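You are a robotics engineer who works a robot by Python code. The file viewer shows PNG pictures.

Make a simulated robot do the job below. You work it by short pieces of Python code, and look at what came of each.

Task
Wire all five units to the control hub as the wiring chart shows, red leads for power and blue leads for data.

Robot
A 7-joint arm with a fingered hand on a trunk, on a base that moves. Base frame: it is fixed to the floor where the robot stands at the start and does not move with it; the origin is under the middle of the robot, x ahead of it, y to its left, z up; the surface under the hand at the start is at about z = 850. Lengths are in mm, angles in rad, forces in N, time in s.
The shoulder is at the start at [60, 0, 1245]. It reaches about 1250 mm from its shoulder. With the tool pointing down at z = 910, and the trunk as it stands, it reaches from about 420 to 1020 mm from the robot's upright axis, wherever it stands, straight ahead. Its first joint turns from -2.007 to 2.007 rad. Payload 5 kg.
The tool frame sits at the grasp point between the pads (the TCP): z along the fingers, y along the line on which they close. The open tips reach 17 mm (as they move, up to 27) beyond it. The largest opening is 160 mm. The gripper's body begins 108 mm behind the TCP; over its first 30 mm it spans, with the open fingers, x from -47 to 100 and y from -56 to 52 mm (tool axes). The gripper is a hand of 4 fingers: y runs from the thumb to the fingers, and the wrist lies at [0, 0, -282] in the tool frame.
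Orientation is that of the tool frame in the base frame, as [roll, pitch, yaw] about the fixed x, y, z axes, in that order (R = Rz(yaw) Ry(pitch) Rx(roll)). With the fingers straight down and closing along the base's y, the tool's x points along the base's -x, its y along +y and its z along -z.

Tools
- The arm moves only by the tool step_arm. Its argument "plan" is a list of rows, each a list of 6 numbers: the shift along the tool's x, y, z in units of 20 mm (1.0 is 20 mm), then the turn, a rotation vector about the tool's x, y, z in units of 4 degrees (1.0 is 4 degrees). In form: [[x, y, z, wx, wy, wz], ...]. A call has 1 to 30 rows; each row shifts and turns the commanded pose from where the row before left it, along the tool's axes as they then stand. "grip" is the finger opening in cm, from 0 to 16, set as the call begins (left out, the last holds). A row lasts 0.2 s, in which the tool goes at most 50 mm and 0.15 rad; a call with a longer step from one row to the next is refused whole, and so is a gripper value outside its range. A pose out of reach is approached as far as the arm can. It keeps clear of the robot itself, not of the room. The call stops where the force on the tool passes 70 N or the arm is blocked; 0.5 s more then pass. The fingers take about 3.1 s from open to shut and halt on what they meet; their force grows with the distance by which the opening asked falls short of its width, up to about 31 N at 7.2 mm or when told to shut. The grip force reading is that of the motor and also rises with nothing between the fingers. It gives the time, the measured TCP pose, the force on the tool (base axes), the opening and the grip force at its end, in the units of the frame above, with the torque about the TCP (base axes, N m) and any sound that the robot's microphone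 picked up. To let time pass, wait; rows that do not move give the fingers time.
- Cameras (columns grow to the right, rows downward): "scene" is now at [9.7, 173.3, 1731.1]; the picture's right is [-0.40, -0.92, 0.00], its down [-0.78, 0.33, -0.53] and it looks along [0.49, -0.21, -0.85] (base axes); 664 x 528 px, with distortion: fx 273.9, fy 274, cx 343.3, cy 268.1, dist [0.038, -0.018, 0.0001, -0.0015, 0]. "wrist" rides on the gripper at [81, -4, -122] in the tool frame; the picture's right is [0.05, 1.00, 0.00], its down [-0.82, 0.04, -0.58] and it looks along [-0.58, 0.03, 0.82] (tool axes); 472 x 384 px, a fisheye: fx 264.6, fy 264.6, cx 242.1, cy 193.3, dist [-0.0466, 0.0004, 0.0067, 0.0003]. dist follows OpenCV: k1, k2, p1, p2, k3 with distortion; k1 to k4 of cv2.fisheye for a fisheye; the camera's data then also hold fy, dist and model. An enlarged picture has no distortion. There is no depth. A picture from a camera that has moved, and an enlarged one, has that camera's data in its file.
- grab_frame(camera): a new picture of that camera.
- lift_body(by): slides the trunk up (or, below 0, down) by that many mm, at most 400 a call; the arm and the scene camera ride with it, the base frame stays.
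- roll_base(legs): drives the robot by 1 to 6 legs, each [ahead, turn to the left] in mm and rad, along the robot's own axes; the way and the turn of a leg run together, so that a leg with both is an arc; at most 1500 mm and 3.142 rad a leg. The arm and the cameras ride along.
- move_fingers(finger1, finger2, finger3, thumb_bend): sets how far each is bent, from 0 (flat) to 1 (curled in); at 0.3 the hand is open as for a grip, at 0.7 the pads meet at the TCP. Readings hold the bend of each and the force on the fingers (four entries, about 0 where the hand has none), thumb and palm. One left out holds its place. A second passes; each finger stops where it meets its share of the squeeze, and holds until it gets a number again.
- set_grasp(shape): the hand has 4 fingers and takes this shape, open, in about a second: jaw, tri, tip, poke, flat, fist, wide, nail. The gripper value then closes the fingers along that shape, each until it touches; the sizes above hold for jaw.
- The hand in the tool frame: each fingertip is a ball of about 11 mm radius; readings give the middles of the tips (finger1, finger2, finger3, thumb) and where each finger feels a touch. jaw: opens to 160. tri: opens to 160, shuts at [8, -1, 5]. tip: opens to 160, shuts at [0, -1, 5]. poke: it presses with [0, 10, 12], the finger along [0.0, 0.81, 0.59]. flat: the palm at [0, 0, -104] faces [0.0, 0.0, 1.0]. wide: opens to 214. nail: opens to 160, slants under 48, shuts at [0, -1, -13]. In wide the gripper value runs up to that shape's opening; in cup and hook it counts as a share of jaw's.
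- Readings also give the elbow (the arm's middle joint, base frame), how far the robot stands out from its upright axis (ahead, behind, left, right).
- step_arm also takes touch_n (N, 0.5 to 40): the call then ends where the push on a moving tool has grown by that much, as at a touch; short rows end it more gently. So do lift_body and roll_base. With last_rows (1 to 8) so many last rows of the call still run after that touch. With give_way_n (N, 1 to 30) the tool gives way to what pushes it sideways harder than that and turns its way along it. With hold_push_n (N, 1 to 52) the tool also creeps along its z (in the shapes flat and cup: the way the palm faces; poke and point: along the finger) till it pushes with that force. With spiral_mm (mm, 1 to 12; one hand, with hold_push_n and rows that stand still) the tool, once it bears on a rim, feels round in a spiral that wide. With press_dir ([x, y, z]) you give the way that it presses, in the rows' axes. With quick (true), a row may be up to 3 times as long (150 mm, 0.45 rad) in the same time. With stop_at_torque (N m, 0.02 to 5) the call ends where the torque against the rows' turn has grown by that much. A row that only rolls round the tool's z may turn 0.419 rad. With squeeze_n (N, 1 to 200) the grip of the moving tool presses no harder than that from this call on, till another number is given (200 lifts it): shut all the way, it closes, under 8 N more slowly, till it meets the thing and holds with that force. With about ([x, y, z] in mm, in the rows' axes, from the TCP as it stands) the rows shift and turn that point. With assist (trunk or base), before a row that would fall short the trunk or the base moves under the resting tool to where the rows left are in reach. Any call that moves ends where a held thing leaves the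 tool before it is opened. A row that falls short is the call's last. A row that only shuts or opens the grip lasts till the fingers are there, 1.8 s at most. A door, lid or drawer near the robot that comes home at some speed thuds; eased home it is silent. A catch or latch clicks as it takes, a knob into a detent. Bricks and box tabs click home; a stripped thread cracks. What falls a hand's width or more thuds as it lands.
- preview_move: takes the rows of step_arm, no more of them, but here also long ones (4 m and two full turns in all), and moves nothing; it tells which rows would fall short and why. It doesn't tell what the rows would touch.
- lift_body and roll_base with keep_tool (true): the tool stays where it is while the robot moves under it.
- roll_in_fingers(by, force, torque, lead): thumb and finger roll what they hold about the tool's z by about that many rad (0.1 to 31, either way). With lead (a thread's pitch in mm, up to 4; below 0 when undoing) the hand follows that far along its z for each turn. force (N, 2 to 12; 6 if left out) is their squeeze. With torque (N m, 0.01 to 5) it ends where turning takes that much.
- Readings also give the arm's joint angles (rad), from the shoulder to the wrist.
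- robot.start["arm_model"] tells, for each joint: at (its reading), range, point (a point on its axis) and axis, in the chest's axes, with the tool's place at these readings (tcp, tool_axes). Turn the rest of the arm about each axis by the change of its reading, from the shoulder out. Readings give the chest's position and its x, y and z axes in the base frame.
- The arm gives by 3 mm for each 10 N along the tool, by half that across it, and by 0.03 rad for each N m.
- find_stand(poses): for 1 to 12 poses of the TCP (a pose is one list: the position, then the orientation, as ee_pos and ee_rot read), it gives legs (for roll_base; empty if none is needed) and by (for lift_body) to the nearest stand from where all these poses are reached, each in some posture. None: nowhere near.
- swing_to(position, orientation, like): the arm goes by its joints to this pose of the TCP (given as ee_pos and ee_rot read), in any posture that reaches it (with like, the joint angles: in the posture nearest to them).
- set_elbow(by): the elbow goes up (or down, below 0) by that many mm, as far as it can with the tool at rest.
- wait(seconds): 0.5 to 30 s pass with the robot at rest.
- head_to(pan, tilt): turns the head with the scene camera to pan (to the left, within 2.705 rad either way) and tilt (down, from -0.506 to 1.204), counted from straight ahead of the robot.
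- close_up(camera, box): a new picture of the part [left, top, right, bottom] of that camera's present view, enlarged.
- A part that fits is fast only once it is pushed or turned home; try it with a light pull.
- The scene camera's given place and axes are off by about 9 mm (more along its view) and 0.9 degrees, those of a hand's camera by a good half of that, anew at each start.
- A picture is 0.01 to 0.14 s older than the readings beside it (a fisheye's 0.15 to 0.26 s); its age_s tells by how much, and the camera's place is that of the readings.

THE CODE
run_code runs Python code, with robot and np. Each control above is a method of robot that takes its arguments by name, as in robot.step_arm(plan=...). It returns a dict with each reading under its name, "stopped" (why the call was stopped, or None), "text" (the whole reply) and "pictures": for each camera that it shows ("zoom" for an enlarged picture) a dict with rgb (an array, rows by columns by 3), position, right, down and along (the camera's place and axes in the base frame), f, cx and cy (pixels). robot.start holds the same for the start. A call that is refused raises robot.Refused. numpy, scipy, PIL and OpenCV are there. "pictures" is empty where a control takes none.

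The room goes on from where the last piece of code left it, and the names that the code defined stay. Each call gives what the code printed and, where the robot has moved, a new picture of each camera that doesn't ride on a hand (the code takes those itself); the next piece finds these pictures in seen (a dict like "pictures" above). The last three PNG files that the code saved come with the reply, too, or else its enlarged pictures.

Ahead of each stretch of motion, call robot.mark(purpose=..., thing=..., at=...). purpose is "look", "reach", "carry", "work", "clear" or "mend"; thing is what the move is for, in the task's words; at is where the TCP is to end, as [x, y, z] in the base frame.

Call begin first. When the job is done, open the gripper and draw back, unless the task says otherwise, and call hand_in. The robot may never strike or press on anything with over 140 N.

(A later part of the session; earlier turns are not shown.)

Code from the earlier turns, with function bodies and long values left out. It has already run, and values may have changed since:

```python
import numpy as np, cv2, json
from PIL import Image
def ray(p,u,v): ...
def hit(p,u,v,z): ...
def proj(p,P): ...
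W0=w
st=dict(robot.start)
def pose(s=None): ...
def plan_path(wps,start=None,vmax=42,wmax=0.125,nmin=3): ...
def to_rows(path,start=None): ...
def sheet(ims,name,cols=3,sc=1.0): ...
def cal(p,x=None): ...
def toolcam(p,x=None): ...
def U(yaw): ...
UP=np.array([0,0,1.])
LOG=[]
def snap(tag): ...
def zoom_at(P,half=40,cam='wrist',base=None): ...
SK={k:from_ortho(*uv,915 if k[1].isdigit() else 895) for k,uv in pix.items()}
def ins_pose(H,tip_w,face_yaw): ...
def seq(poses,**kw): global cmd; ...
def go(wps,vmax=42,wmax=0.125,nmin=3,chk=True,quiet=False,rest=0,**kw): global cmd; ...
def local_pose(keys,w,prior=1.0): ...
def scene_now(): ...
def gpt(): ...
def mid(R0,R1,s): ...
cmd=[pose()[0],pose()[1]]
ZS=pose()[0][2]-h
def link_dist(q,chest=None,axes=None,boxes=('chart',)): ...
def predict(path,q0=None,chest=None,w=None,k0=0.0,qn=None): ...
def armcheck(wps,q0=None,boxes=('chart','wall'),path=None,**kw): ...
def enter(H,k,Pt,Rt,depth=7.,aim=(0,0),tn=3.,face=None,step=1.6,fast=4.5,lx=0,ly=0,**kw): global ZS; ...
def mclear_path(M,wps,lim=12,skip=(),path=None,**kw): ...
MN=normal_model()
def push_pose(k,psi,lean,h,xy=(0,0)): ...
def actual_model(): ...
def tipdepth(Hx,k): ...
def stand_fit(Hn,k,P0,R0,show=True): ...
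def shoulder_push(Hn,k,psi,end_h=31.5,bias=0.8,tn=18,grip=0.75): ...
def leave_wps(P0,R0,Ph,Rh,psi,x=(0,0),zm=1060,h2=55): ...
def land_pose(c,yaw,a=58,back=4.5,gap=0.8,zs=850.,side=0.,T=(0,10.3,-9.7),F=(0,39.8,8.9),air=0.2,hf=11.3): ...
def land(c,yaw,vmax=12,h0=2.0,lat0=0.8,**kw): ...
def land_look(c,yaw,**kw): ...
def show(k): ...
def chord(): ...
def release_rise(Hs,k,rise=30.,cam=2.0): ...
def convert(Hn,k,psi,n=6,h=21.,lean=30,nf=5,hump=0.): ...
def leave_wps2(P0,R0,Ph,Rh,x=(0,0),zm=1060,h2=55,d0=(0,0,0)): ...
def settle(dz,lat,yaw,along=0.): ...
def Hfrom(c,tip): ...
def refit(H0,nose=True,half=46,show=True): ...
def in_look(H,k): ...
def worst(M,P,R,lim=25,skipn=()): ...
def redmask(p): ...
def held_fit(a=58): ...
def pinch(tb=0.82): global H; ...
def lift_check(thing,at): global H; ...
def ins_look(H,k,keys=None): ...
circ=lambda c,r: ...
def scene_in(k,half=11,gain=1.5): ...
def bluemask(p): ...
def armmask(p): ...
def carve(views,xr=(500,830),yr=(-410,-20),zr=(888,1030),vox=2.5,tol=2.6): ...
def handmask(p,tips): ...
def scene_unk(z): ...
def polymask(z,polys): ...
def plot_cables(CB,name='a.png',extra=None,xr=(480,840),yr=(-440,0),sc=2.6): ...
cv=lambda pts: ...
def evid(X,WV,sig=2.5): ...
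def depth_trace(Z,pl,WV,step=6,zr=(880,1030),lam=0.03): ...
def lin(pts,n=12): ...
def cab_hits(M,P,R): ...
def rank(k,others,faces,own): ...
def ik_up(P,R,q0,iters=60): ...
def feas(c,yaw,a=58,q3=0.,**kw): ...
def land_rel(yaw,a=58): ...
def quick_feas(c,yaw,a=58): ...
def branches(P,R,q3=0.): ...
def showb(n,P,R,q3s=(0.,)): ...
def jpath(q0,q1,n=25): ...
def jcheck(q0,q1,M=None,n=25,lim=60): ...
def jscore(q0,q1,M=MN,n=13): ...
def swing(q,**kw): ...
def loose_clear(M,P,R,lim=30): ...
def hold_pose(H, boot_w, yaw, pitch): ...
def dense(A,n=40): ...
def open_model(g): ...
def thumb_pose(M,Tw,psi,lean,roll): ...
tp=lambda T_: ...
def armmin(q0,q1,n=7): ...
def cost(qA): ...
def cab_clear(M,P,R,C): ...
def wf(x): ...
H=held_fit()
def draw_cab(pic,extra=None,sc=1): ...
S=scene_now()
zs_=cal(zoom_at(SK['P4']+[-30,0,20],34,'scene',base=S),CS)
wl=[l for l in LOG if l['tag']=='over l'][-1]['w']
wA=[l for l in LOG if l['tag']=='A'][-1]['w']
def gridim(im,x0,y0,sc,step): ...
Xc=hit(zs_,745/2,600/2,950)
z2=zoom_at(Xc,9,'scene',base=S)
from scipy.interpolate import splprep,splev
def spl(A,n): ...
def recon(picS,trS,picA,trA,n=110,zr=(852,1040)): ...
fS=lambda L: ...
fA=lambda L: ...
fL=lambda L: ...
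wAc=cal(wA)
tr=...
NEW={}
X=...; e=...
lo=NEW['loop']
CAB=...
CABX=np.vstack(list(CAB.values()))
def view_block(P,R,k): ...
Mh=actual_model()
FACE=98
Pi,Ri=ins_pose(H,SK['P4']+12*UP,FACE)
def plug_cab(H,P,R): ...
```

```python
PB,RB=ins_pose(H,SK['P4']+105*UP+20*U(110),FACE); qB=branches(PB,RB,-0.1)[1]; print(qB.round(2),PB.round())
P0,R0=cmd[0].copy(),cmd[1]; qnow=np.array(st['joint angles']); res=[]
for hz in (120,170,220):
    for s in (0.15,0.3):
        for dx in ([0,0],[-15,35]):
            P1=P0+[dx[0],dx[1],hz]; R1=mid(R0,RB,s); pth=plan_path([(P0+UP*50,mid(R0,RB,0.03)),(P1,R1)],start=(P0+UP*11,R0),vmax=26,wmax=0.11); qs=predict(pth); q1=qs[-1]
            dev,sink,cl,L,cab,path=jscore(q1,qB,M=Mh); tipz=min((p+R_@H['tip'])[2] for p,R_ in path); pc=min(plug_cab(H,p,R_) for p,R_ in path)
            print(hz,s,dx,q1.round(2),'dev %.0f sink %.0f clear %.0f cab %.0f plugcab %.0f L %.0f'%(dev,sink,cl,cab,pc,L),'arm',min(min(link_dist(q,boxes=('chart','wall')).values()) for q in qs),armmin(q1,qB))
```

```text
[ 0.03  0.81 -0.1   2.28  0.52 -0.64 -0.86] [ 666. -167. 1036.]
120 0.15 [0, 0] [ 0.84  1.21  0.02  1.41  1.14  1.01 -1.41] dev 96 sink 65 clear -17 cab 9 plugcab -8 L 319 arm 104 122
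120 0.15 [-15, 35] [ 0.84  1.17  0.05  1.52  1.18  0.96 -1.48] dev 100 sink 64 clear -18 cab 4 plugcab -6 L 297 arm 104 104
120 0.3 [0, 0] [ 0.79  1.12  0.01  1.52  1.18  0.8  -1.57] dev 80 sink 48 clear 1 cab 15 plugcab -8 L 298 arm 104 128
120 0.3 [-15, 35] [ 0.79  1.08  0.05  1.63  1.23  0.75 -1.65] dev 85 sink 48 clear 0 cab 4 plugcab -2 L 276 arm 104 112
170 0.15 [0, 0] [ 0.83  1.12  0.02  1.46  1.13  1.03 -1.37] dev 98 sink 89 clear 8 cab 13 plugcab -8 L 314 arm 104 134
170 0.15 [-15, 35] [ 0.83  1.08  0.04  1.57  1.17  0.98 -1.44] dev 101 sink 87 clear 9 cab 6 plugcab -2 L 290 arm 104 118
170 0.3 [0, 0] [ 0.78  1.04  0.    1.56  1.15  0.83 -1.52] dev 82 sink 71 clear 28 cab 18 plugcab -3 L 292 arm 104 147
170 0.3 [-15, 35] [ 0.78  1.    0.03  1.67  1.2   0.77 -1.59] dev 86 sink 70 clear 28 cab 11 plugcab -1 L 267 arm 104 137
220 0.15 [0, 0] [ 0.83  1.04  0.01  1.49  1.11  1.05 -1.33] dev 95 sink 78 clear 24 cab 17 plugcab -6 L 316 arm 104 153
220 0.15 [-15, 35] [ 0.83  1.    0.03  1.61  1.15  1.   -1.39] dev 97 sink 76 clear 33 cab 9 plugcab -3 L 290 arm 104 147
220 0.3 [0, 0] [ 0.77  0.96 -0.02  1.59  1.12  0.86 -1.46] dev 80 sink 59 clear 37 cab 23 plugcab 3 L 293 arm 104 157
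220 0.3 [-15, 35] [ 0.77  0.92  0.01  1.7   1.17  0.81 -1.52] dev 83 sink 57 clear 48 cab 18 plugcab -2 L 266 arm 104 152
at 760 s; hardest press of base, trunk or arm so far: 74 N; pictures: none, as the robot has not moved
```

```python
res=[]
for hz in (190,230):
  for s in (0.35,0.45):
    P1=P0+[-10,25,hz]; R1=mid(R0,RB,s); w1=[(P0+UP*55,mid(R0,RB,0.04)),(P1,R1)]; pth=plan_path(w1,start=(P0+UP*11,R0),vmax=26,wmax=0.11); qs=predict(pth); q1=qs[-1]
    for hb in (120,150):
      for sb in (0.9,1.0):
        R2=mid(R0,RB,sb); P2=SK['P4']+hb*UP+12*U(110)-R2@H['tip']; q2=branches(P2,R2,-0.05)[1]
        dev,sink,cl,L,cab,path=jscore(q1,q2,M=Mh); pc=min(plug_cab(H,p,R_) for p,R_ in path)
        print(hz,s,hb,sb,q1[4:].round(2),q2[4:].round(2),'dev %.0f sink %.0f clear %.0f cab %.0f plugcab %.0f L %.0f'%(dev,sink,cl,cab,pc,L),'arm',armmin(q1,q2))
```

```text
190 0.35 120 0.9 [ 1.19  0.73 -1.6 ] [ 0.33 -0.51 -0.72] dev 74 sink 57 clear 59 cab 36 plugcab 20 L 250 arm 161
190 0.35 120 1.0 [ 1.19  0.73 -1.6 ] [ 0.55 -0.63 -0.94] dev 75 sink 64 clear 45 cab 29 plugcab 10 L 255 arm 156
190 0.35 150 0.9 [ 1.19  0.73 -1.6 ] [ 0.36 -0.46 -0.76] dev 67 sink 40 clear 64 cab 52 plugcab 37 L 245 arm 161
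190 0.35 150 1.0 [ 1.19  0.73 -1.6 ] [ 0.59 -0.59 -0.99] dev 69 sink 47 clear 50 cab 44 plugcab 26 L 250 arm 161
190 0.45 120 0.9 [ 1.24  0.58 -1.72] [ 0.33 -0.51 -0.72] dev 66 sink 47 clear 65 cab 41 plugcab 25 L 241 arm 166
190 0.45 120 1.0 [ 1.24  0.58 -1.72] [ 0.55 -0.63 -0.94] dev 67 sink 54 clear 52 cab 33 plugcab 16 L 245 arm 158
190 0.45 150 0.9 [ 1.24  0.58 -1.72] [ 0.36 -0.46 -0.76] dev 59 sink 31 clear 71 cab 58 plugcab 44 L 237 arm 171
190 0.45 150 1.0 [ 1.24  0.58 -1.72] [ 0.59 -0.59 -0.99] dev 61 sink 37 clear 59 cab 50 plugcab 34 L 241 arm 171
230 0.35 120 0.9 [ 1.16  0.76 -1.54] [ 0.33 -0.51 -0.72] dev 73 sink 43 clear 68 cab 43 plugcab 26 L 251 arm 171
230 0.35 120 1.0 [ 1.16  0.76 -1.54] [ 0.55 -0.63 -0.94] dev 73 sink 52 clear 53 cab 35 plugcab 17 L 255 arm 165
230 0.35 150 0.9 [ 1.16  0.76 -1.54] [ 0.36 -0.46 -0.76] dev 67 sink 54 clear 78 cab 61 plugcab 46 L 242 arm 191
230 0.35 150 1.0 [ 1.16  0.76 -1.54] [ 0.59 -0.59 -0.99] dev 68 sink 62 clear 65 cab 53 plugcab 36 L 247 arm 183
230 0.45 120 0.9 [ 1.19  0.61 -1.65] [ 0.33 -0.51 -0.72] dev 65 sink 33 clear 74 cab 49 plugcab 33 L 242 arm 173
230 0.45 120 1.0 [ 1.19  0.61 -1.65] [ 0.55 -0.63 -0.94] dev 65 sink 41 clear 62 cab 41 plugcab 24 L 244 arm 167
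230 0.45 150 0.9 [ 1.19  0.61 -1.65] [ 0.36 -0.46 -0.76] dev 59 sink 44 clear 86 cab 69 plugcab 54 L 233 arm 195
230 0.45 150 1.0 [ 1.19  0.61 -1.65] [ 0.59 -0.59 -0.99] dev 60 sink 52 clear 75 cab 61 plugcab 44 L 237 arm 186
at 760 s; hardest press of base, trunk or arm so far: 74 N; pictures: none, as the robot has not moved
```

```python
P1=P0+[-10,25,200]; R1=mid(R0,RB,0.45); w1=[(P0+UP*55,mid(R0,RB,0.04)),(P1,R1)]
lift_check('red lead of the heater, other plug, to hub socket P4',Pi)
```

```text
t 761.6 stop None pos [730.0, -392.8, 864.9] F [0.5, -0.4, 0.1] T [0.01, -0.01, -0.01] q [0.885, 1.511, 0.056, 1.103, 1.14, 1.19, -1.279]
   bend [0.0, 0.55, 0.0, 0.83] ff [0.0, 6.2, 0.0, 0.0, 6.2, 0.0] tips [0.4, 39.7, 10.3] [-0.1, 10.6, -11.3] err [ 1.74 -1.47 -0.89] [ 0.08 -0.02 -0.21]
   >> touch: [-, [-2.5, 32.3, 6.8], -, [-2.2, 16.6, -1.4]]
   >> joints allow a turn about the tool's z of: [4.189, -2.443]
   >> hardest press of base, trunk or arm so far: 74 N
   >> stops so far: 1
inl 105 c [-0.64 22.81  6.68] tip [12.46 13.1  25.23] a 58.0 side -1.1
contact (off-centre deg, axial deg, dist) [(21.7, -8.3, 8.7), (21.1, 19.7, 11.8)] forces 6.2 6.2 span 36.2 opening 103.3
   offset d 4.5 back 5.9
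chord 17.7
at 762 s; hardest press of base, trunk or arm so far: 74 N; pictures: scene, a.png
```

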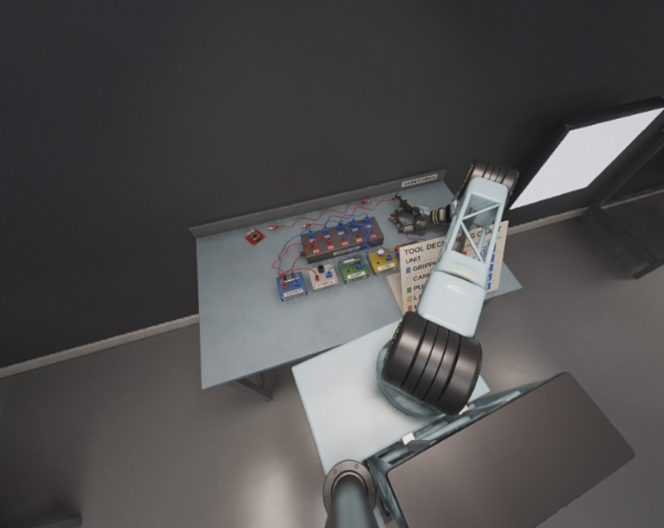

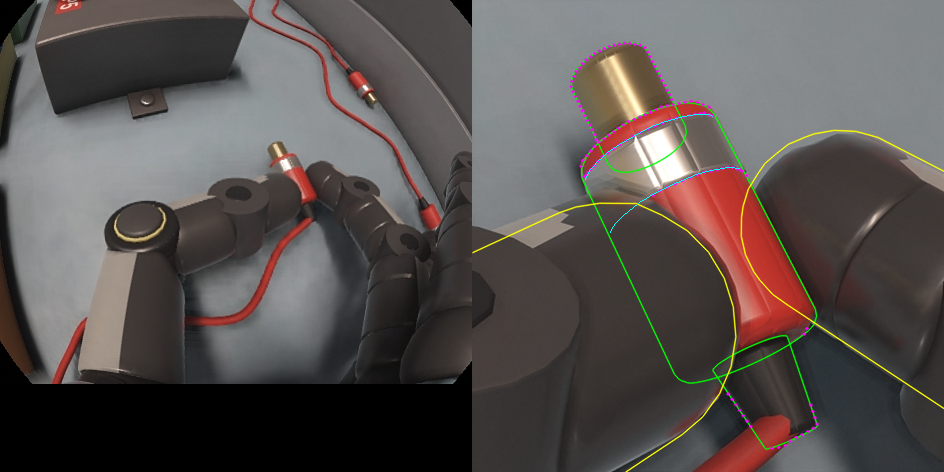

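```python
R2=mid(R0,RB,0.9); P2=SK['P4']+135*UP+12*U(110)-R2@H['tip']; q2=branches(P2,R2,-0.05)[1]
r=go(w1,vmax=28,wmax=0.11); assert not r['stopped'] and st['finger forces'][1]>4
dev,sink,cl_,L,cab,path=jscore(np.array(st['joint angles']),q2,M=Mh); print(dev,sink,cl_,cab); assert cl_>50 and cab>35
r=swing(q2)
w=snap('over P4'); H=refit(H); sheet([w,H['im']],'a.png',2,sc=1.3)
S=scene_now(); sheet([np.clip(np.asarray(zoom_at(np.array([620,-270,930]),55,'scene',base=S)['rgb'])*1.3,0,255)],'b.png',1,sc=1.4)
```

```text
t 763.9 stop None pos [719.9, -366.5, 1053.8] F [0.3, -0.4, -0.6] T [-0.03, 0.0, 0.0] q [0.73, 0.887, 0.03, 1.756, 1.22, 0.578, -1.688]
   bend [0.0, 0.55, 0.0, 0.83] ff [0.0, 5.9, 0.0, 0.0, 5.9, 0.1] tips [0.4, 39.7, 10.3] [-0.1, 10.6, -11.3] err [ 1.64 -0.17 -0.99] [ 0.2   0.03 -0.36]
   >> touch: [-, [-1.6, 32.2, 7.2], -, [-2.7, 17.4, -0.5]]
   >> joints allow a turn about the tool's z of: [4.712, -3.142]
   >> hardest press of base, trunk or arm so far: 74 N
   >> stops so far: 1
62.30698205810303 44.20134063664409 70.1 52.2875480082969
t 772.5 stop None pos [667.6, -177.9, 1063.2] F [0.6, -0.4, 0.1] T [0.01, -0.02, -0.03] q [0.141, 0.71, -0.068, 2.279, 0.33, -0.482, -0.716]
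   bend [0.0, 0.55, 0.0, 0.83] ff [0.0, 5.7, 0.0, 0.0, 5.5, 0.1] tips [0.4, 39.7, 10.3] [-0.1, 10.6, -11.3] err [0. 0. 0.] [0. 0. 0.]
   >> touch: [-, [-2.2, 31.3, 6.9], -, [-3.2, 16.6, -1.7]]
   >> hardest press of base, trunk or arm so far: 74 N
   >> stops so far: 1
inl 119 c [-0.76 22.4   7.07] tip [12.7  12.64 25.34] a 57.0 side -1.5
contact (off-centre deg, axial deg, dist) [(20.6, -3.7, 9.4), (25.1, 15.0, 11.7)] forces 5.7 5.5 span 36.2 opening 103.3
   offset d 5.0 back 6.2
at 772 s; hardest press of base, trunk or arm so far: 74 N; pictures: scene, a.png, b.png
```

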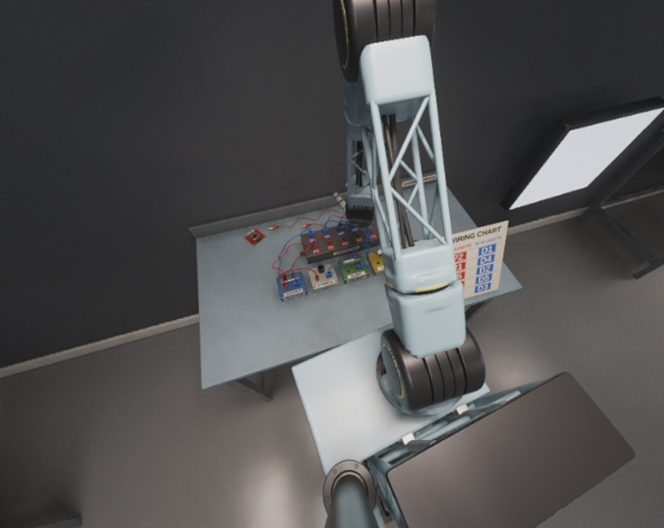

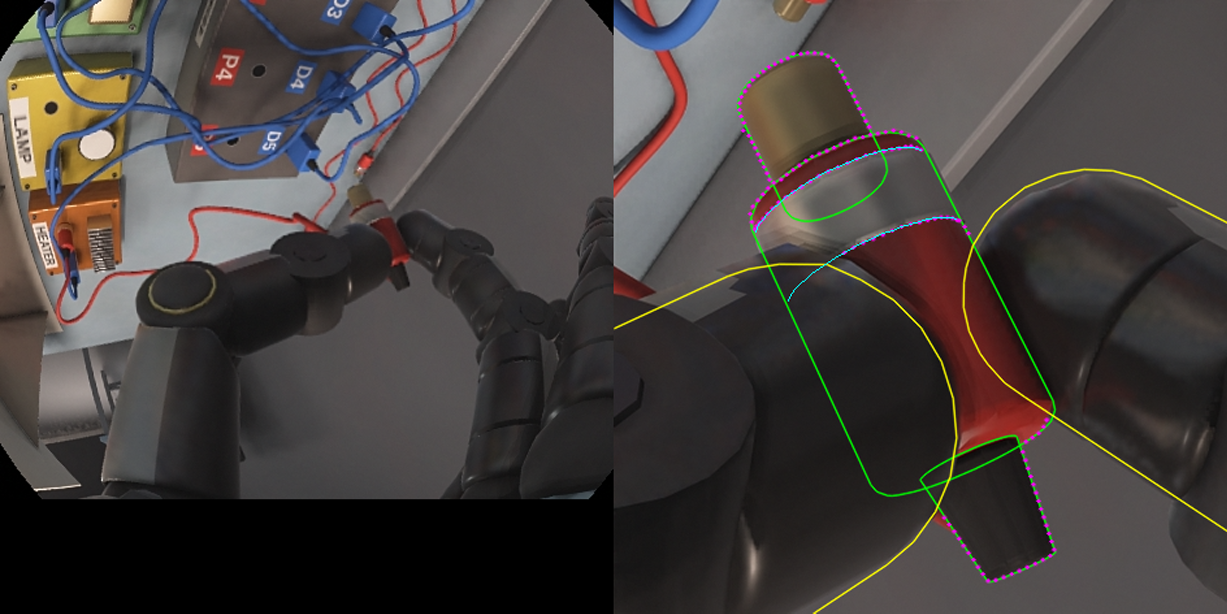

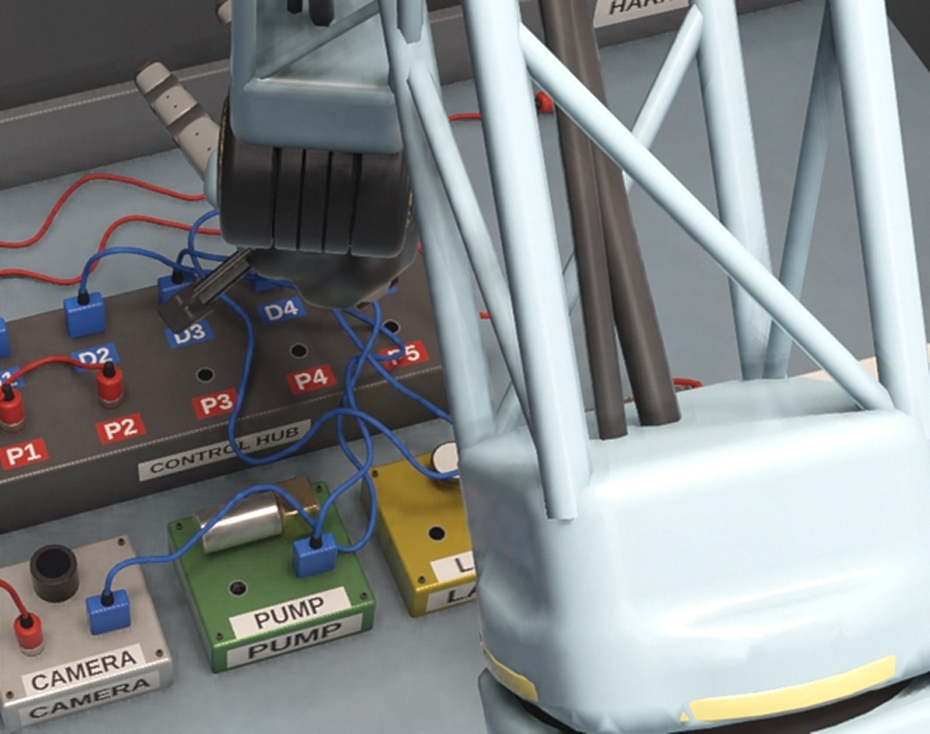

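```python
wps=[ins_pose(H,SK['P4']+h*UP+dy*U(110),FACE) for h,dy in ((65,17),(32,8),(12,0))]
qs=armcheck(wps,vmax=20,wmax=0.08); print(mclear_path(Mh,wps,lim=20,vmax=20,wmax=0.08))
r=go(wps,vmax=20,wmax=0.08,rest=2)
H,Pt,Rt=ins_look(H,'P4')
sheet([scene_in('P4',half=16)],'b.png',1)
```

```text
arm axis distances {'wdrum/chart': (123, '8/8')} end q [ 0.01  1.02 -0.14  2.17  0.45 -0.73 -0.76] elbow [ 509.  -12. 1612.]
{}
t 774.5 stop None pos [673.5, -184.1, 946.3] F [-1.09, 0.1, 0.08] T [0.02, -0.01, 0.04] q [0.01, 1.019, -0.14, 2.171, 0.442, -0.716, -0.75]
   bend [0.0, 0.55, 0.0, 0.83] ff [0.0, 5.8, 0.0, 0.0, 5.7, 0.2] tips [0.4, 39.7, 10.3] [-0.1, 10.6, -11.3] err [0.62 0.53 2.35] [ 0.25 -0.01  0.15]
   >> touch: [-, [-1.9, 32.0, 7.0], -, [-3.1, 17.7, -1.0]]
   >> joints allow a turn about the tool's z of: [5.061, -3.84]
   >> hardest press of base, trunk or arm so far: 74 N
   >> stops so far: 1
inl 113 c [-0.8  22.38  7.17] tip [12.76 12.63 25.37] a 56.7 side -1.5
contact (off-centre deg, axial deg, dist) [(19.5, -4.3, 8.7), (22.2, 14.1, 12.9)] forces 5.8 5.7 span 36.2 opening 103.3
   offset d 5.1 back 6.2
P4 [-0.25 -2.6   0.  ] 0.16 60 2.3 True
TIP-SOCKET (hub axes) [ 0.6   2.34 13.56] axis deg [-0.14  0.4 ] face 98.1 true-read [ 0.24  1.61 -0.74]
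at 775 s; hardest press of base, trunk or arm so far: 74 N; pictures: scene, a.png, b.png
```

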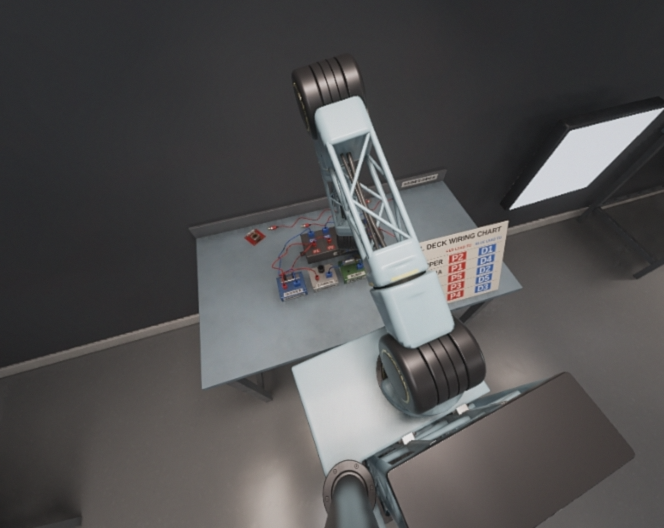

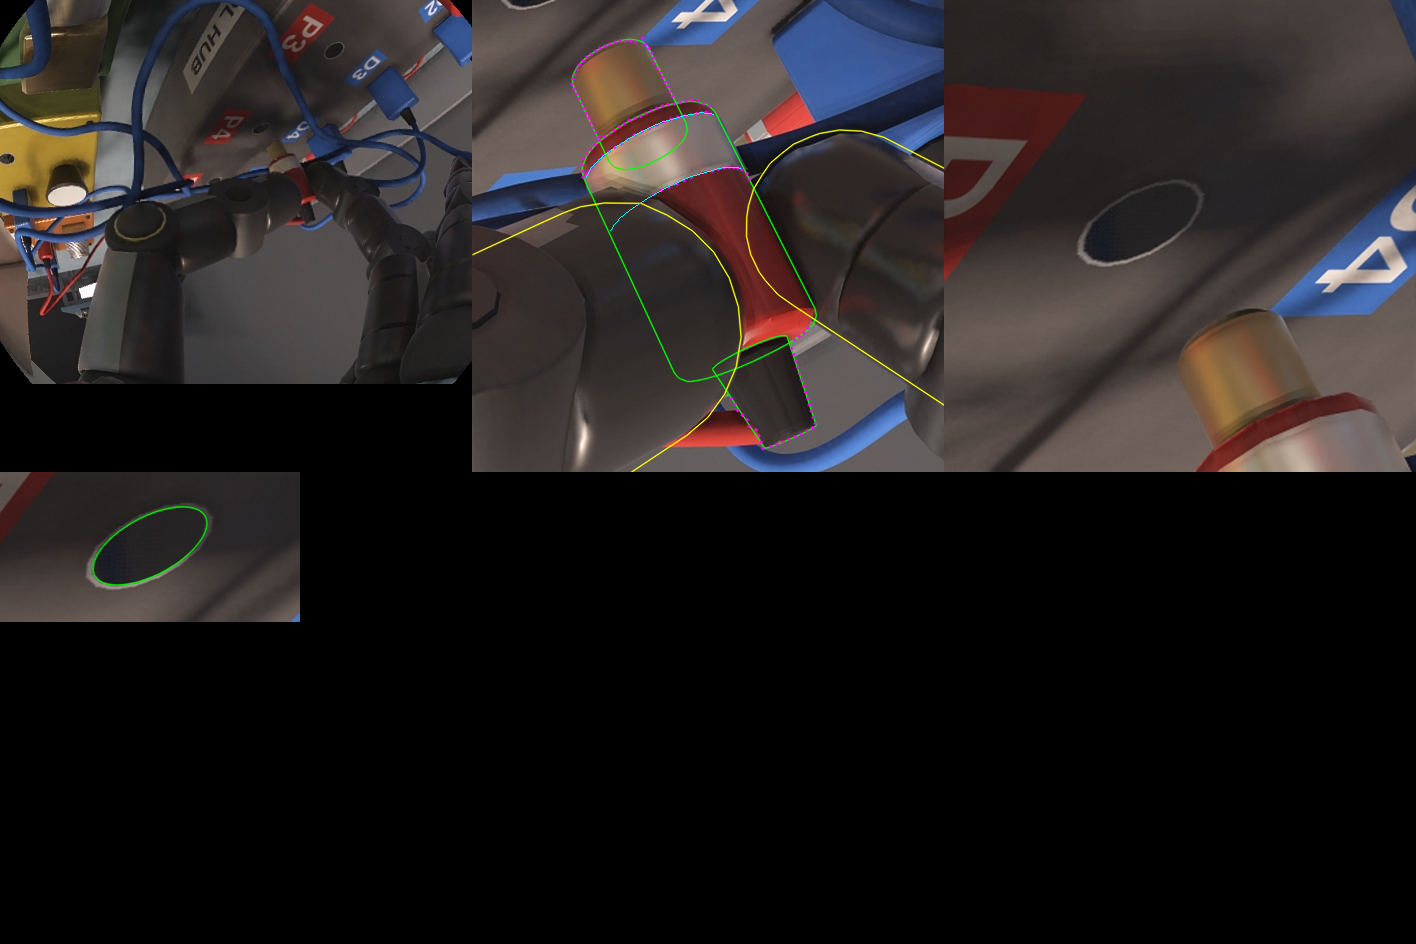

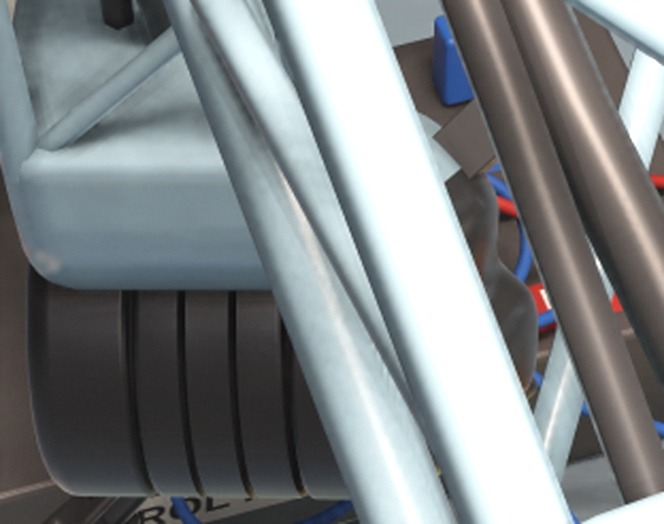

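```python
H,Pt,Rt=ins_look(H,'P4',keys=['P4','P3'])
zH=cal(H['z']) if 'z' in H else None; P,R=pose(); cw=P+R@H['c']; ax=R@H['R'][:,0]
def behind(pic,u,v,cw,ax,r=10.2):
    o,d=ray(pic,u,v); d=d/np.linalg.norm(d); t=np.linspace(100,230,1300); X=o+t[:,None]*d; s=(X-cw)@ax; rr=np.linalg.norm(X-cw-s[:,None]*ax,axis=1); i=rr.argmin(); out=[]
    for r_ in (r,15,20,30):
        j=i+np.argmax(rr[i:]>=r_); out.append((r_,round(14-float(s[j]),1)))
    return out
for uv in ((108,190),(190,175),(275,160)): print(uv,'(radius, height over rim)',behind(zH,*uv,cw,ax))
```

```text
inl 112 c [-0.8  22.38  7.17] tip [12.75 12.63 25.37] a 56.7 side -1.5
contact (off-centre deg, axial deg, dist) [(19.5, -4.3, 8.7), (22.2, 14.1, 12.9)] forces 5.8 5.7 span 36.2 opening 103.3
   offset d 5.1 back 6.2
P4 [-0.25 -2.61  0.  ] 0.21 60 2.3 True
P3 [-0.11 -2.2   0.  ] 0.22 60 2.5 True
TIP-SOCKET (hub axes) [ 0.1   2.8  13.88] axis deg [-0.14  0.38] face 98.1 true-read [-0.21  2.13 -0.42]
(108, 190) (radius, height over rim) [(10.2, 1.8), (15, -1.2), (20, -3.2), (30, -6.8)]
(190, 175) (radius, height over rim) [(10.2, 1.9), (15, 0.4), (20, -1.2), (30, -4.2)]
(275, 160) (radius, height over rim) [(10.2, 6.4), (15, 4.4), (20, 2.8), (30, -0.3)]
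at 775 s; hardest press of base, trunk or arm so far: 74 N; pictures: a.png
```

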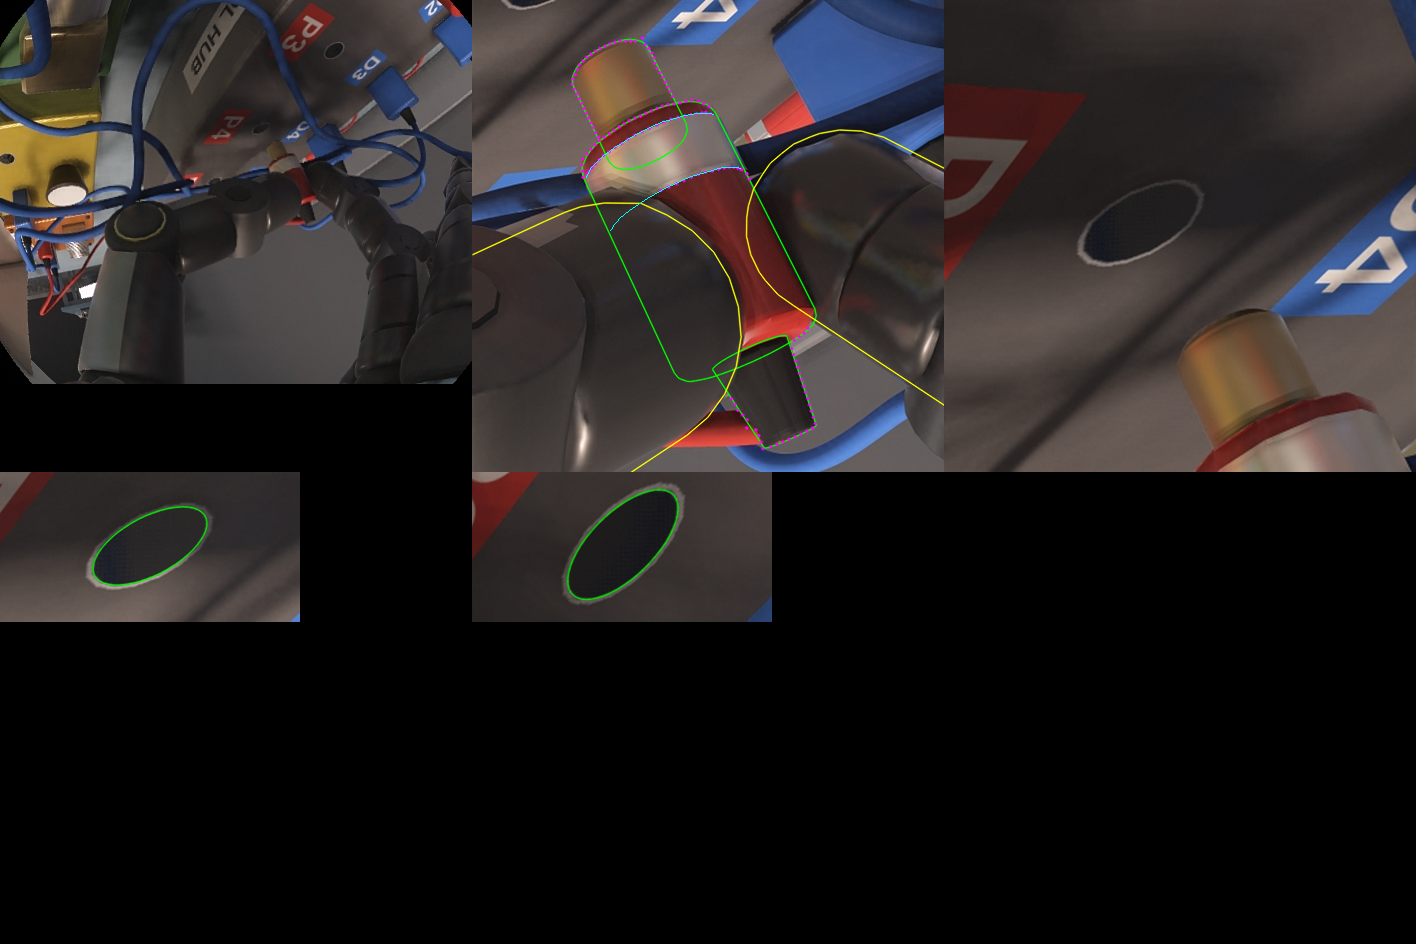

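```python
robot.mark(purpose='work',thing='red plug into hub socket P4',at=[float(v) for v in ins_pose(H,SK['P4']-5*UP,FACE)[0]])
r=enter(H,'P4',Pt,Rt,depth=5,aim=(0.35,-0.45),tn=2.4,face=FACE,step=1.1)
Hs=in_look(H,'P4')
```

```text
t 776.9 stop stopped in row 9: the force on the tool changed by as much as was asked; the commanded pose now lies on the row's line, as far along as the tool got pos [672.9, -186.4, 927.9] F [-0.2, 0.7, 0.8] T [0.04, -0.02, 0.03] q [0.009, 1.059, -0.14, 2.154, 0.44, -0.744, -0.742]
   bend [0.0, 0.55, 0.0, 0.83] ff [0.0, 5.3, 0.0, 0.0, 5.8, 0.1] tips [0.4, 39.7, 10.3] [-0.5, 10.9, -9.7] err [0. 0. 0.] [ 0.04 -0.18  0.11]
   >> touch: [-, [-2.2, 30.9, 6.3], -, [-1.6, 16.7, 2.6]]
   >> joints allow a turn about the tool's z of: [4.887, -3.84]
   >> hardest press of base, trunk or arm so far: 74 N
   >> stops so far: 1
   >> stopped in row 9: the force on the tool changed by as much as was asked; the commanded pose now lies on the row's line, as far along as the tool got
depth about 4.5
inl 90 c [-1.06 22.28  7.22] tip [13.96 12.67 24.31] a 52.5 side -2.4
contact (off-centre deg, axial deg, dist) [(17.0, -5.3, 10.0), (22.6, 24.2, 13.6)] forces 5.3 5.8 span 35.1 opening 103.2
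   offset d 5.3 back 5.3
tip rel socket [-0.53 -0.41 -3.9 ] lean deg [ 1.23 -3.93]
at 777 s; hardest press of base, trunk or arm so far: 74 N; pictures: scene, a.png
```

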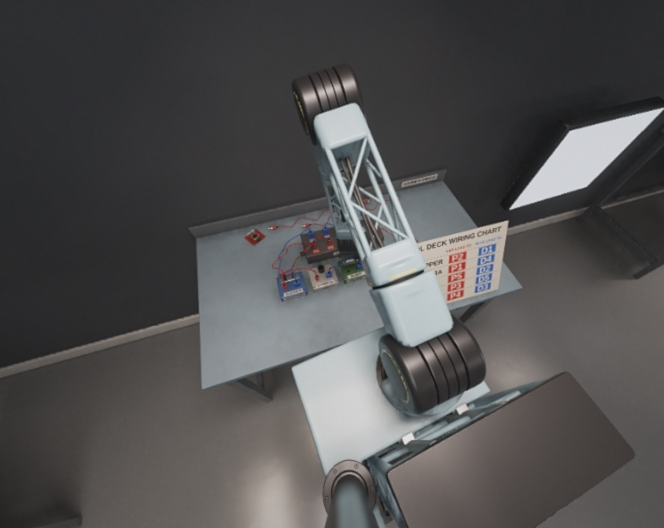

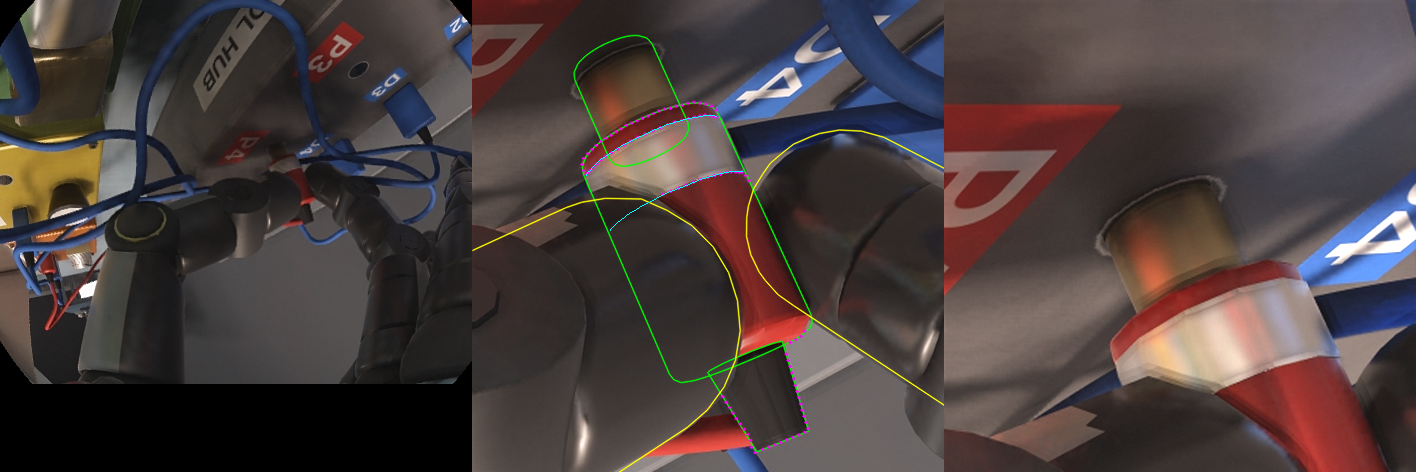

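```python
p0,R0=cmd[0].copy(),cmd[1]; d=np.array([-0.35,1.3,0]); r=seq([(p0+d*min(1,i/2)-UP*1.1*(i-0.5),R0) for i in range(1,6)],touch_n=4.8)
print('depth about %.1f'%(ZS-r['ee_pos'][2])); Hs=in_look(Hs,'P4')
```

```text
t 778.6 stop stopped in row 5: the force on the tool changed by as much as was asked; the commanded pose now lies on the row's line, as far along as the tool got pos [672.6, -184.7, 926.4] F [0.0, 0.0, -0.7] T [0.03, -0.01, 0.01] q [0.007, 1.063, -0.14, 2.152, 0.442, -0.745, -0.74]
   bend [0.0, 0.55, 0.0, 0.83] ff [0.0, 5.1, 0.0, 0.0, 5.7, 0.0] tips [0.4, 39.7, 10.3] [-0.5, 10.9, -9.7] err [0. 0. 0.] [ 0.04 -0.18  0.11]
   >> touch: [-, [-1.7, 31.8, 7.0], -, [-1.8, 16.0, 1.6]]
   >> joints allow a turn about the tool's z of: [4.887, -3.665]
   >> hardest press of base, trunk or arm so far: 74 N
   >> stops so far: 1
   >> stopped in row 5: the force on the tool changed by as much as was asked; the commanded pose now lies on the row's line, as far along as the tool got
depth about 6.0
inl 91 c [-1.44 22.42  7.24] tip [12.92 12.44 24.68] a 54.4 side -2.8
contact (off-centre deg, axial deg, dist) [(17.0, -2.3, 8.8), (23.6, 24.5, 12.5)] forces 5.1 5.7 span 35.1 opening 103.0
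   offset d 5.4 back 5.3
tip rel socket [-0.72  0.18 -5.18] lean deg [ 1.39 -1.99]
at 779 s; hardest press of base, trunk or arm so far: 74 N; pictures: scene, a.png
```

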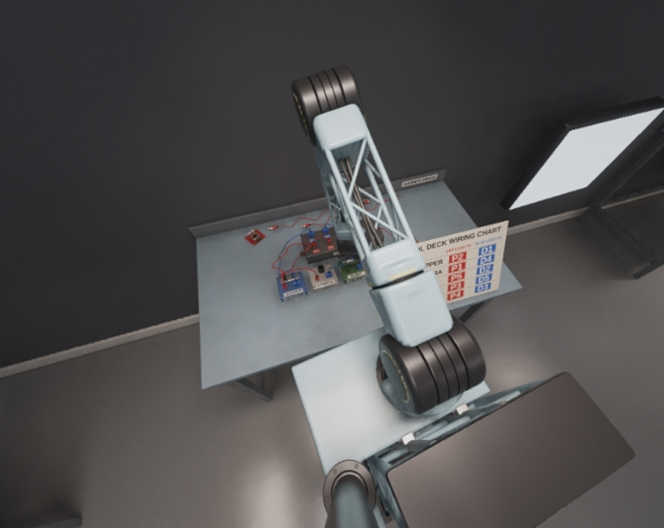

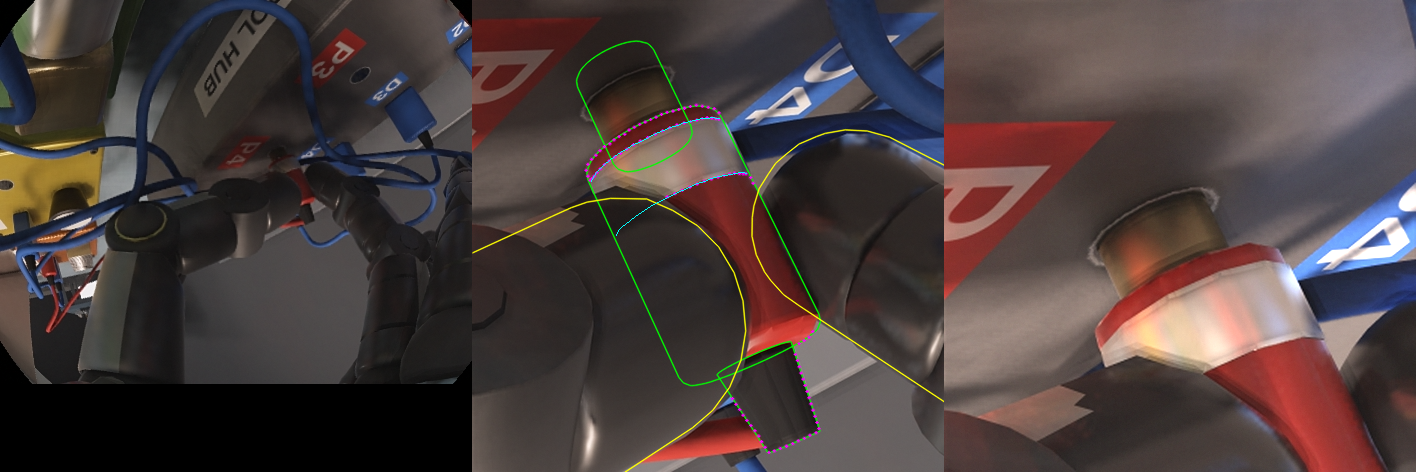

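```python
robot.mark(purpose='work',thing='red plug in hub socket P4: change grip to press it home',at=[float(v) for v in push_pose('P4',95,30,31.)[0]])
P0s,R0s=release_rise(Hs,'P4',cam=5.0); Hn=stand_fit(Hs,'P4',P0s,R0s,show=False); w=LOG[-1]['w']
z=zoom_at(SK['P4']+22*UP,70,base=cal(w)); sheet([w,Hn['im'],np.clip(np.asarray(z['rgb'])*1.6,0,255)],'a.png',3)
```

```text
t 779.7 stop None pos [672.6, -184.8, 926.8] F [-0.56, -0.09, 0.4] T [0.02, -0.05, 0.02] q [0.007, 1.063, -0.14, 2.152, 0.442, -0.745, -0.74]
   bend [0.0, 0.51, 0.0, 0.84] ff [0.1, 0.0, 0.0, 0.1, 0.4, 0.1] tips [0.1, 48.9, 9.8] [-0.5, 10.9, -9.7] err [ 0.  -0.1  0.4] [ 0.04 -0.18  0.11]
   >> touch: [-, -, -, [-3.7, 18.6, -2.2]]
   >> hardest press of base, trunk or arm so far: 74 N
   >> stops so far: 1
t 780.9 stop None pos [670.1, -181.4, 956.4] F [-0.3, -0.3, -0.3] T [0.0, 0.01, 0.04] q [-0.009, 0.998, -0.15, 2.194, 0.452, -0.721, -0.75]
   bend [0.0, 0.5, 0.0, 0.83] ff [0.0, 0.0, 0.0, 0.0, 0.0, 0.0] tips [-0.5, 50.2, 7.2] [-0.5, 10.9, -9.7] err [ 0.89 -1.44  0.  ] [ 0.03 -0.09  0.16]
   >> joints allow a turn about the tool's z of: [5.236, -4.014]
   >> hardest press of base, trunk or arm so far: 74 N
   >> stops so far: 1
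score 116 mouth [ 1.2 -1.7] top [ 3.7 -4.  35.3] top if on socket [ 2.3 -2.5 35.9] tips mid [ 0.4 10.3 58.7] lean [ 4.1 -3.6]
at 781 s; hardest press of base, trunk or arm so far: 74 N; pictures: scene, a.png
```

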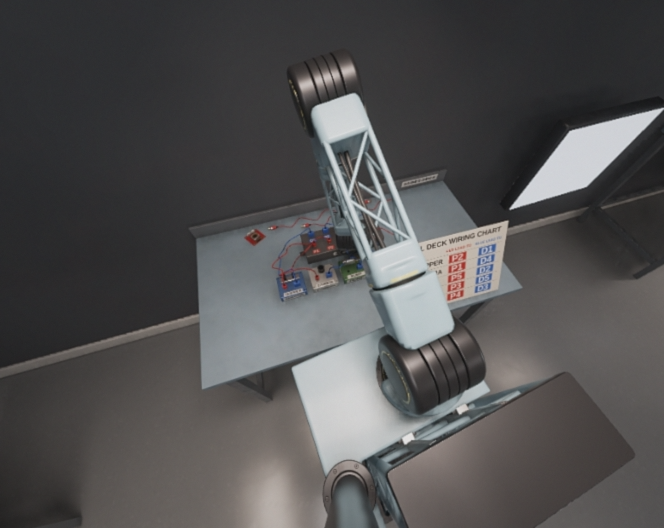

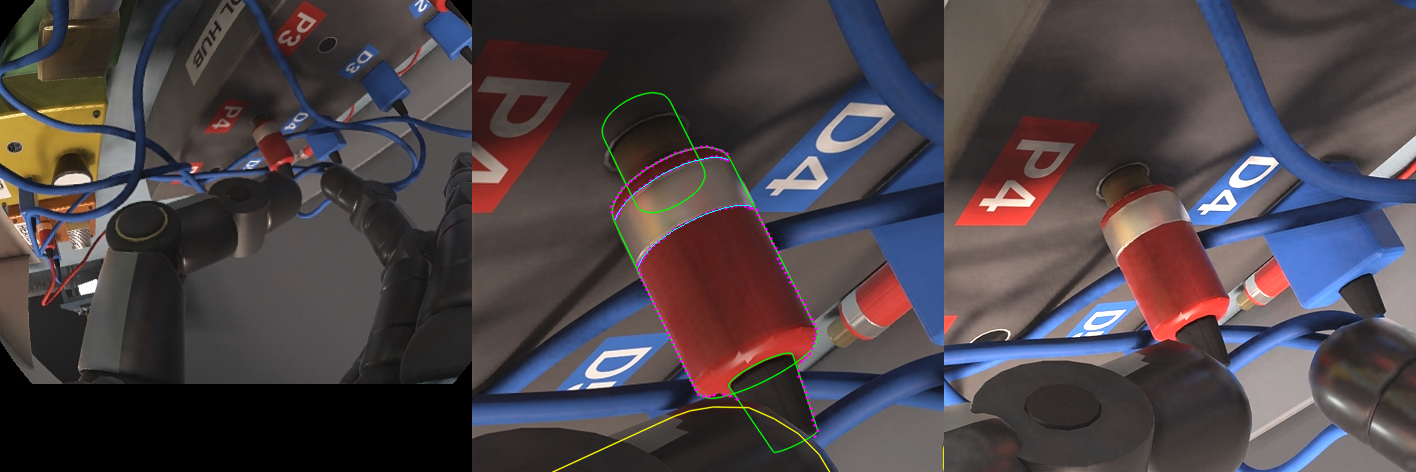

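```python
PSI=95; poses=convert(Hn,'P4',PSI,h=21,n=9,nf=6)
print(mclear_path(MN,None,path=poses,lim=15)); qs=armcheck(None,path=poses); print(np.array(qs).round(2)); t_=robot.preview_move(plan=to_rows(poses))['text'].split('\n')[0]; print(t_); assert t_.startswith('every')
assert np.abs(np.diff(np.array(qs),axis=0)).max()<0.3
r=seq(poses+[poses[-1]]*2,grip=2.0); Hn=stand_fit(Hn,'P4',Hn['P'],Hn['Rw'],show=False); w=LOG[-1]['w']
z=zoom_at(SK['P4']+22*UP,60,base=cal(w)); sheet([w,Hn['im'],np.clip(np.asarray(z['rgb'])*1.6,0,255)],'a.png',3)
```

```text
9 rows, turn per row 0.06
{}
arm axis distances {} end q [-0.63  1.3  -0.94  1.84  0.96  0.46 -0.78] elbow [ 475.  259. 1497.]
[[-0.05  0.98 -0.18  2.17  0.54 -0.62 -0.8 ]
 [-0.1   0.97 -0.22  2.14  0.63 -0.52 -0.85]
 [-0.16  0.97 -0.28  2.1   0.74 -0.41 -0.91]
 [-0.24  0.99 -0.37  2.06  0.85 -0.29 -0.98]
 [-0.35  1.03 -0.51  2.01  0.98 -0.13 -1.03]
 [-0.48  1.11 -0.68  1.96  1.06  0.06 -1.01]
 [-0.57  1.19 -0.8   1.92  1.05  0.22 -0.94]
 [-0.61  1.25 -0.88  1.88  1.01  0.35 -0.85]
 [-0.63  1.3  -0.94  1.84  0.96  0.46 -0.78]]
every row is in reach
t 783.3 stop None pos [700.0, -181.4, 972.3] F [-0.49, 0.12, 0.4] T [0.0, -0.03, 0.03] q [-0.627, 1.297, -0.937, 1.836, 0.963, 0.459, -0.782]
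   bend [0.02, 0.65, 0.01, 0.65] ff [0.0, 0.0, 0.0, 0.1, 0.1, 0.2] tips [0.0, 19.8, 6.6] [-0.1, -22.8, 3.8] err [ 0.45 -0.57  0.37] [ 0.22 -0.16  0.1 ]
   >> joints allow a turn about the tool's z of: [4.014, -4.014]
   >> hardest press of base, trunk or arm so far: 74 N
   >> stops so far: 1
score 109 mouth [-0.3 -2.3] top [ 1.5 -5.3 31.6] top if on socket [ 1.3 -3.2 33.1] tips mid [ 4.1 -4.  56.5] lean [ 3.4 -5.4]
at 783 s; hardest press of base, trunk or arm so far: 74 N; pictures: scene, a.png
```

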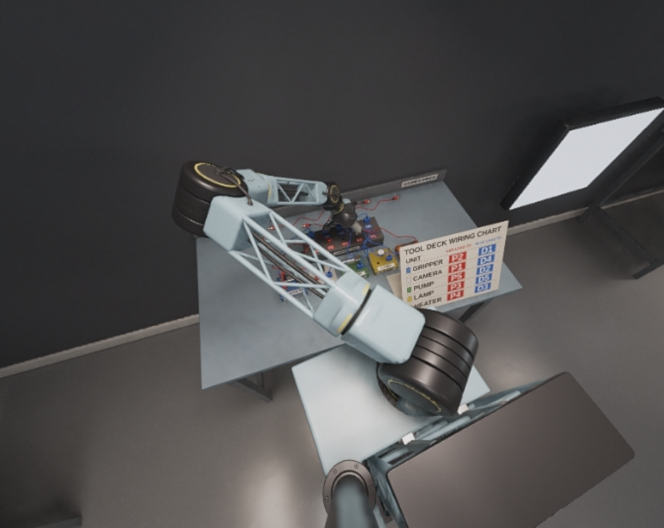

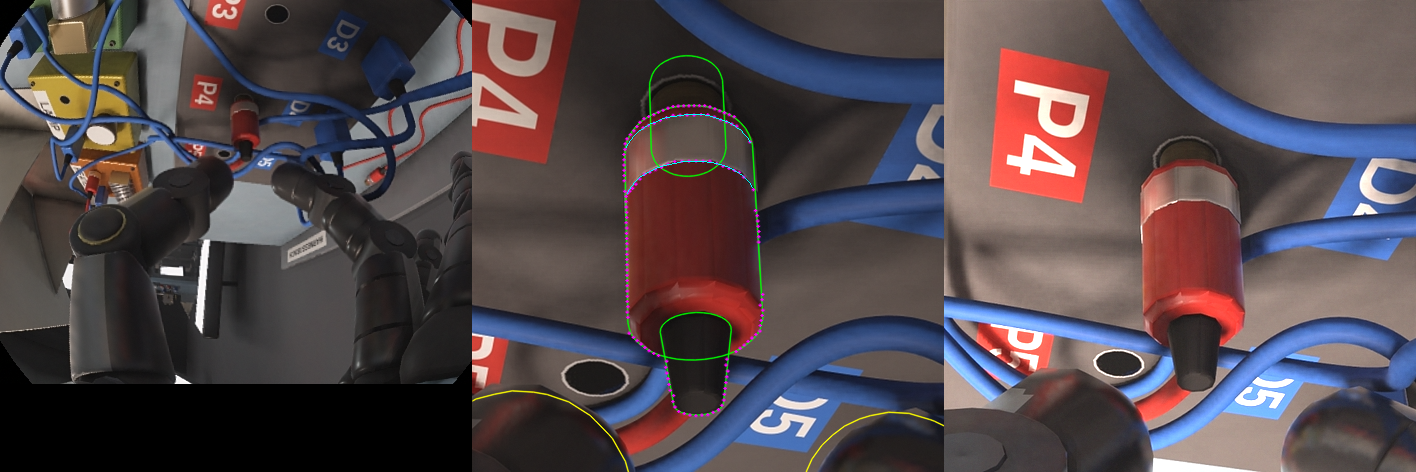

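```python
Pt,Rt,ims=local_pose(['P3','P5'],LOG[-1]['w'],prior=1.0); P,R=pose(); print('true-read',Pt-P)
top=Pt+Rt@(Hn['c']-14*Hn['R'][:,0]); ax=Rt@Hn['R'][:,0]; mouth=top+ax*(SK['P4'][2]-top[2])/ax[2]; print('top',top-SK['P4'],'mouth',mouth-SK['P4'],'tips',Pt+Rt@gpt()-SK['P4'])
```

```text
P3 [ 0.63 -1.03  0.  ] 0.34 60 2.5 True
P5 [ 0.71 -0.13  0.  ] 0.16 60 2.5 True
true-read [0.57 1.92 1.04]
top [ 2.12 -3.5  32.68] mouth [ 0.21 -0.59  0.  ] tips [ 4.63 -2.08 57.58]
at 783 s; hardest press of base, trunk or arm so far: 74 N; pictures: 2095_zoom.png, 2096_zoom.png
```

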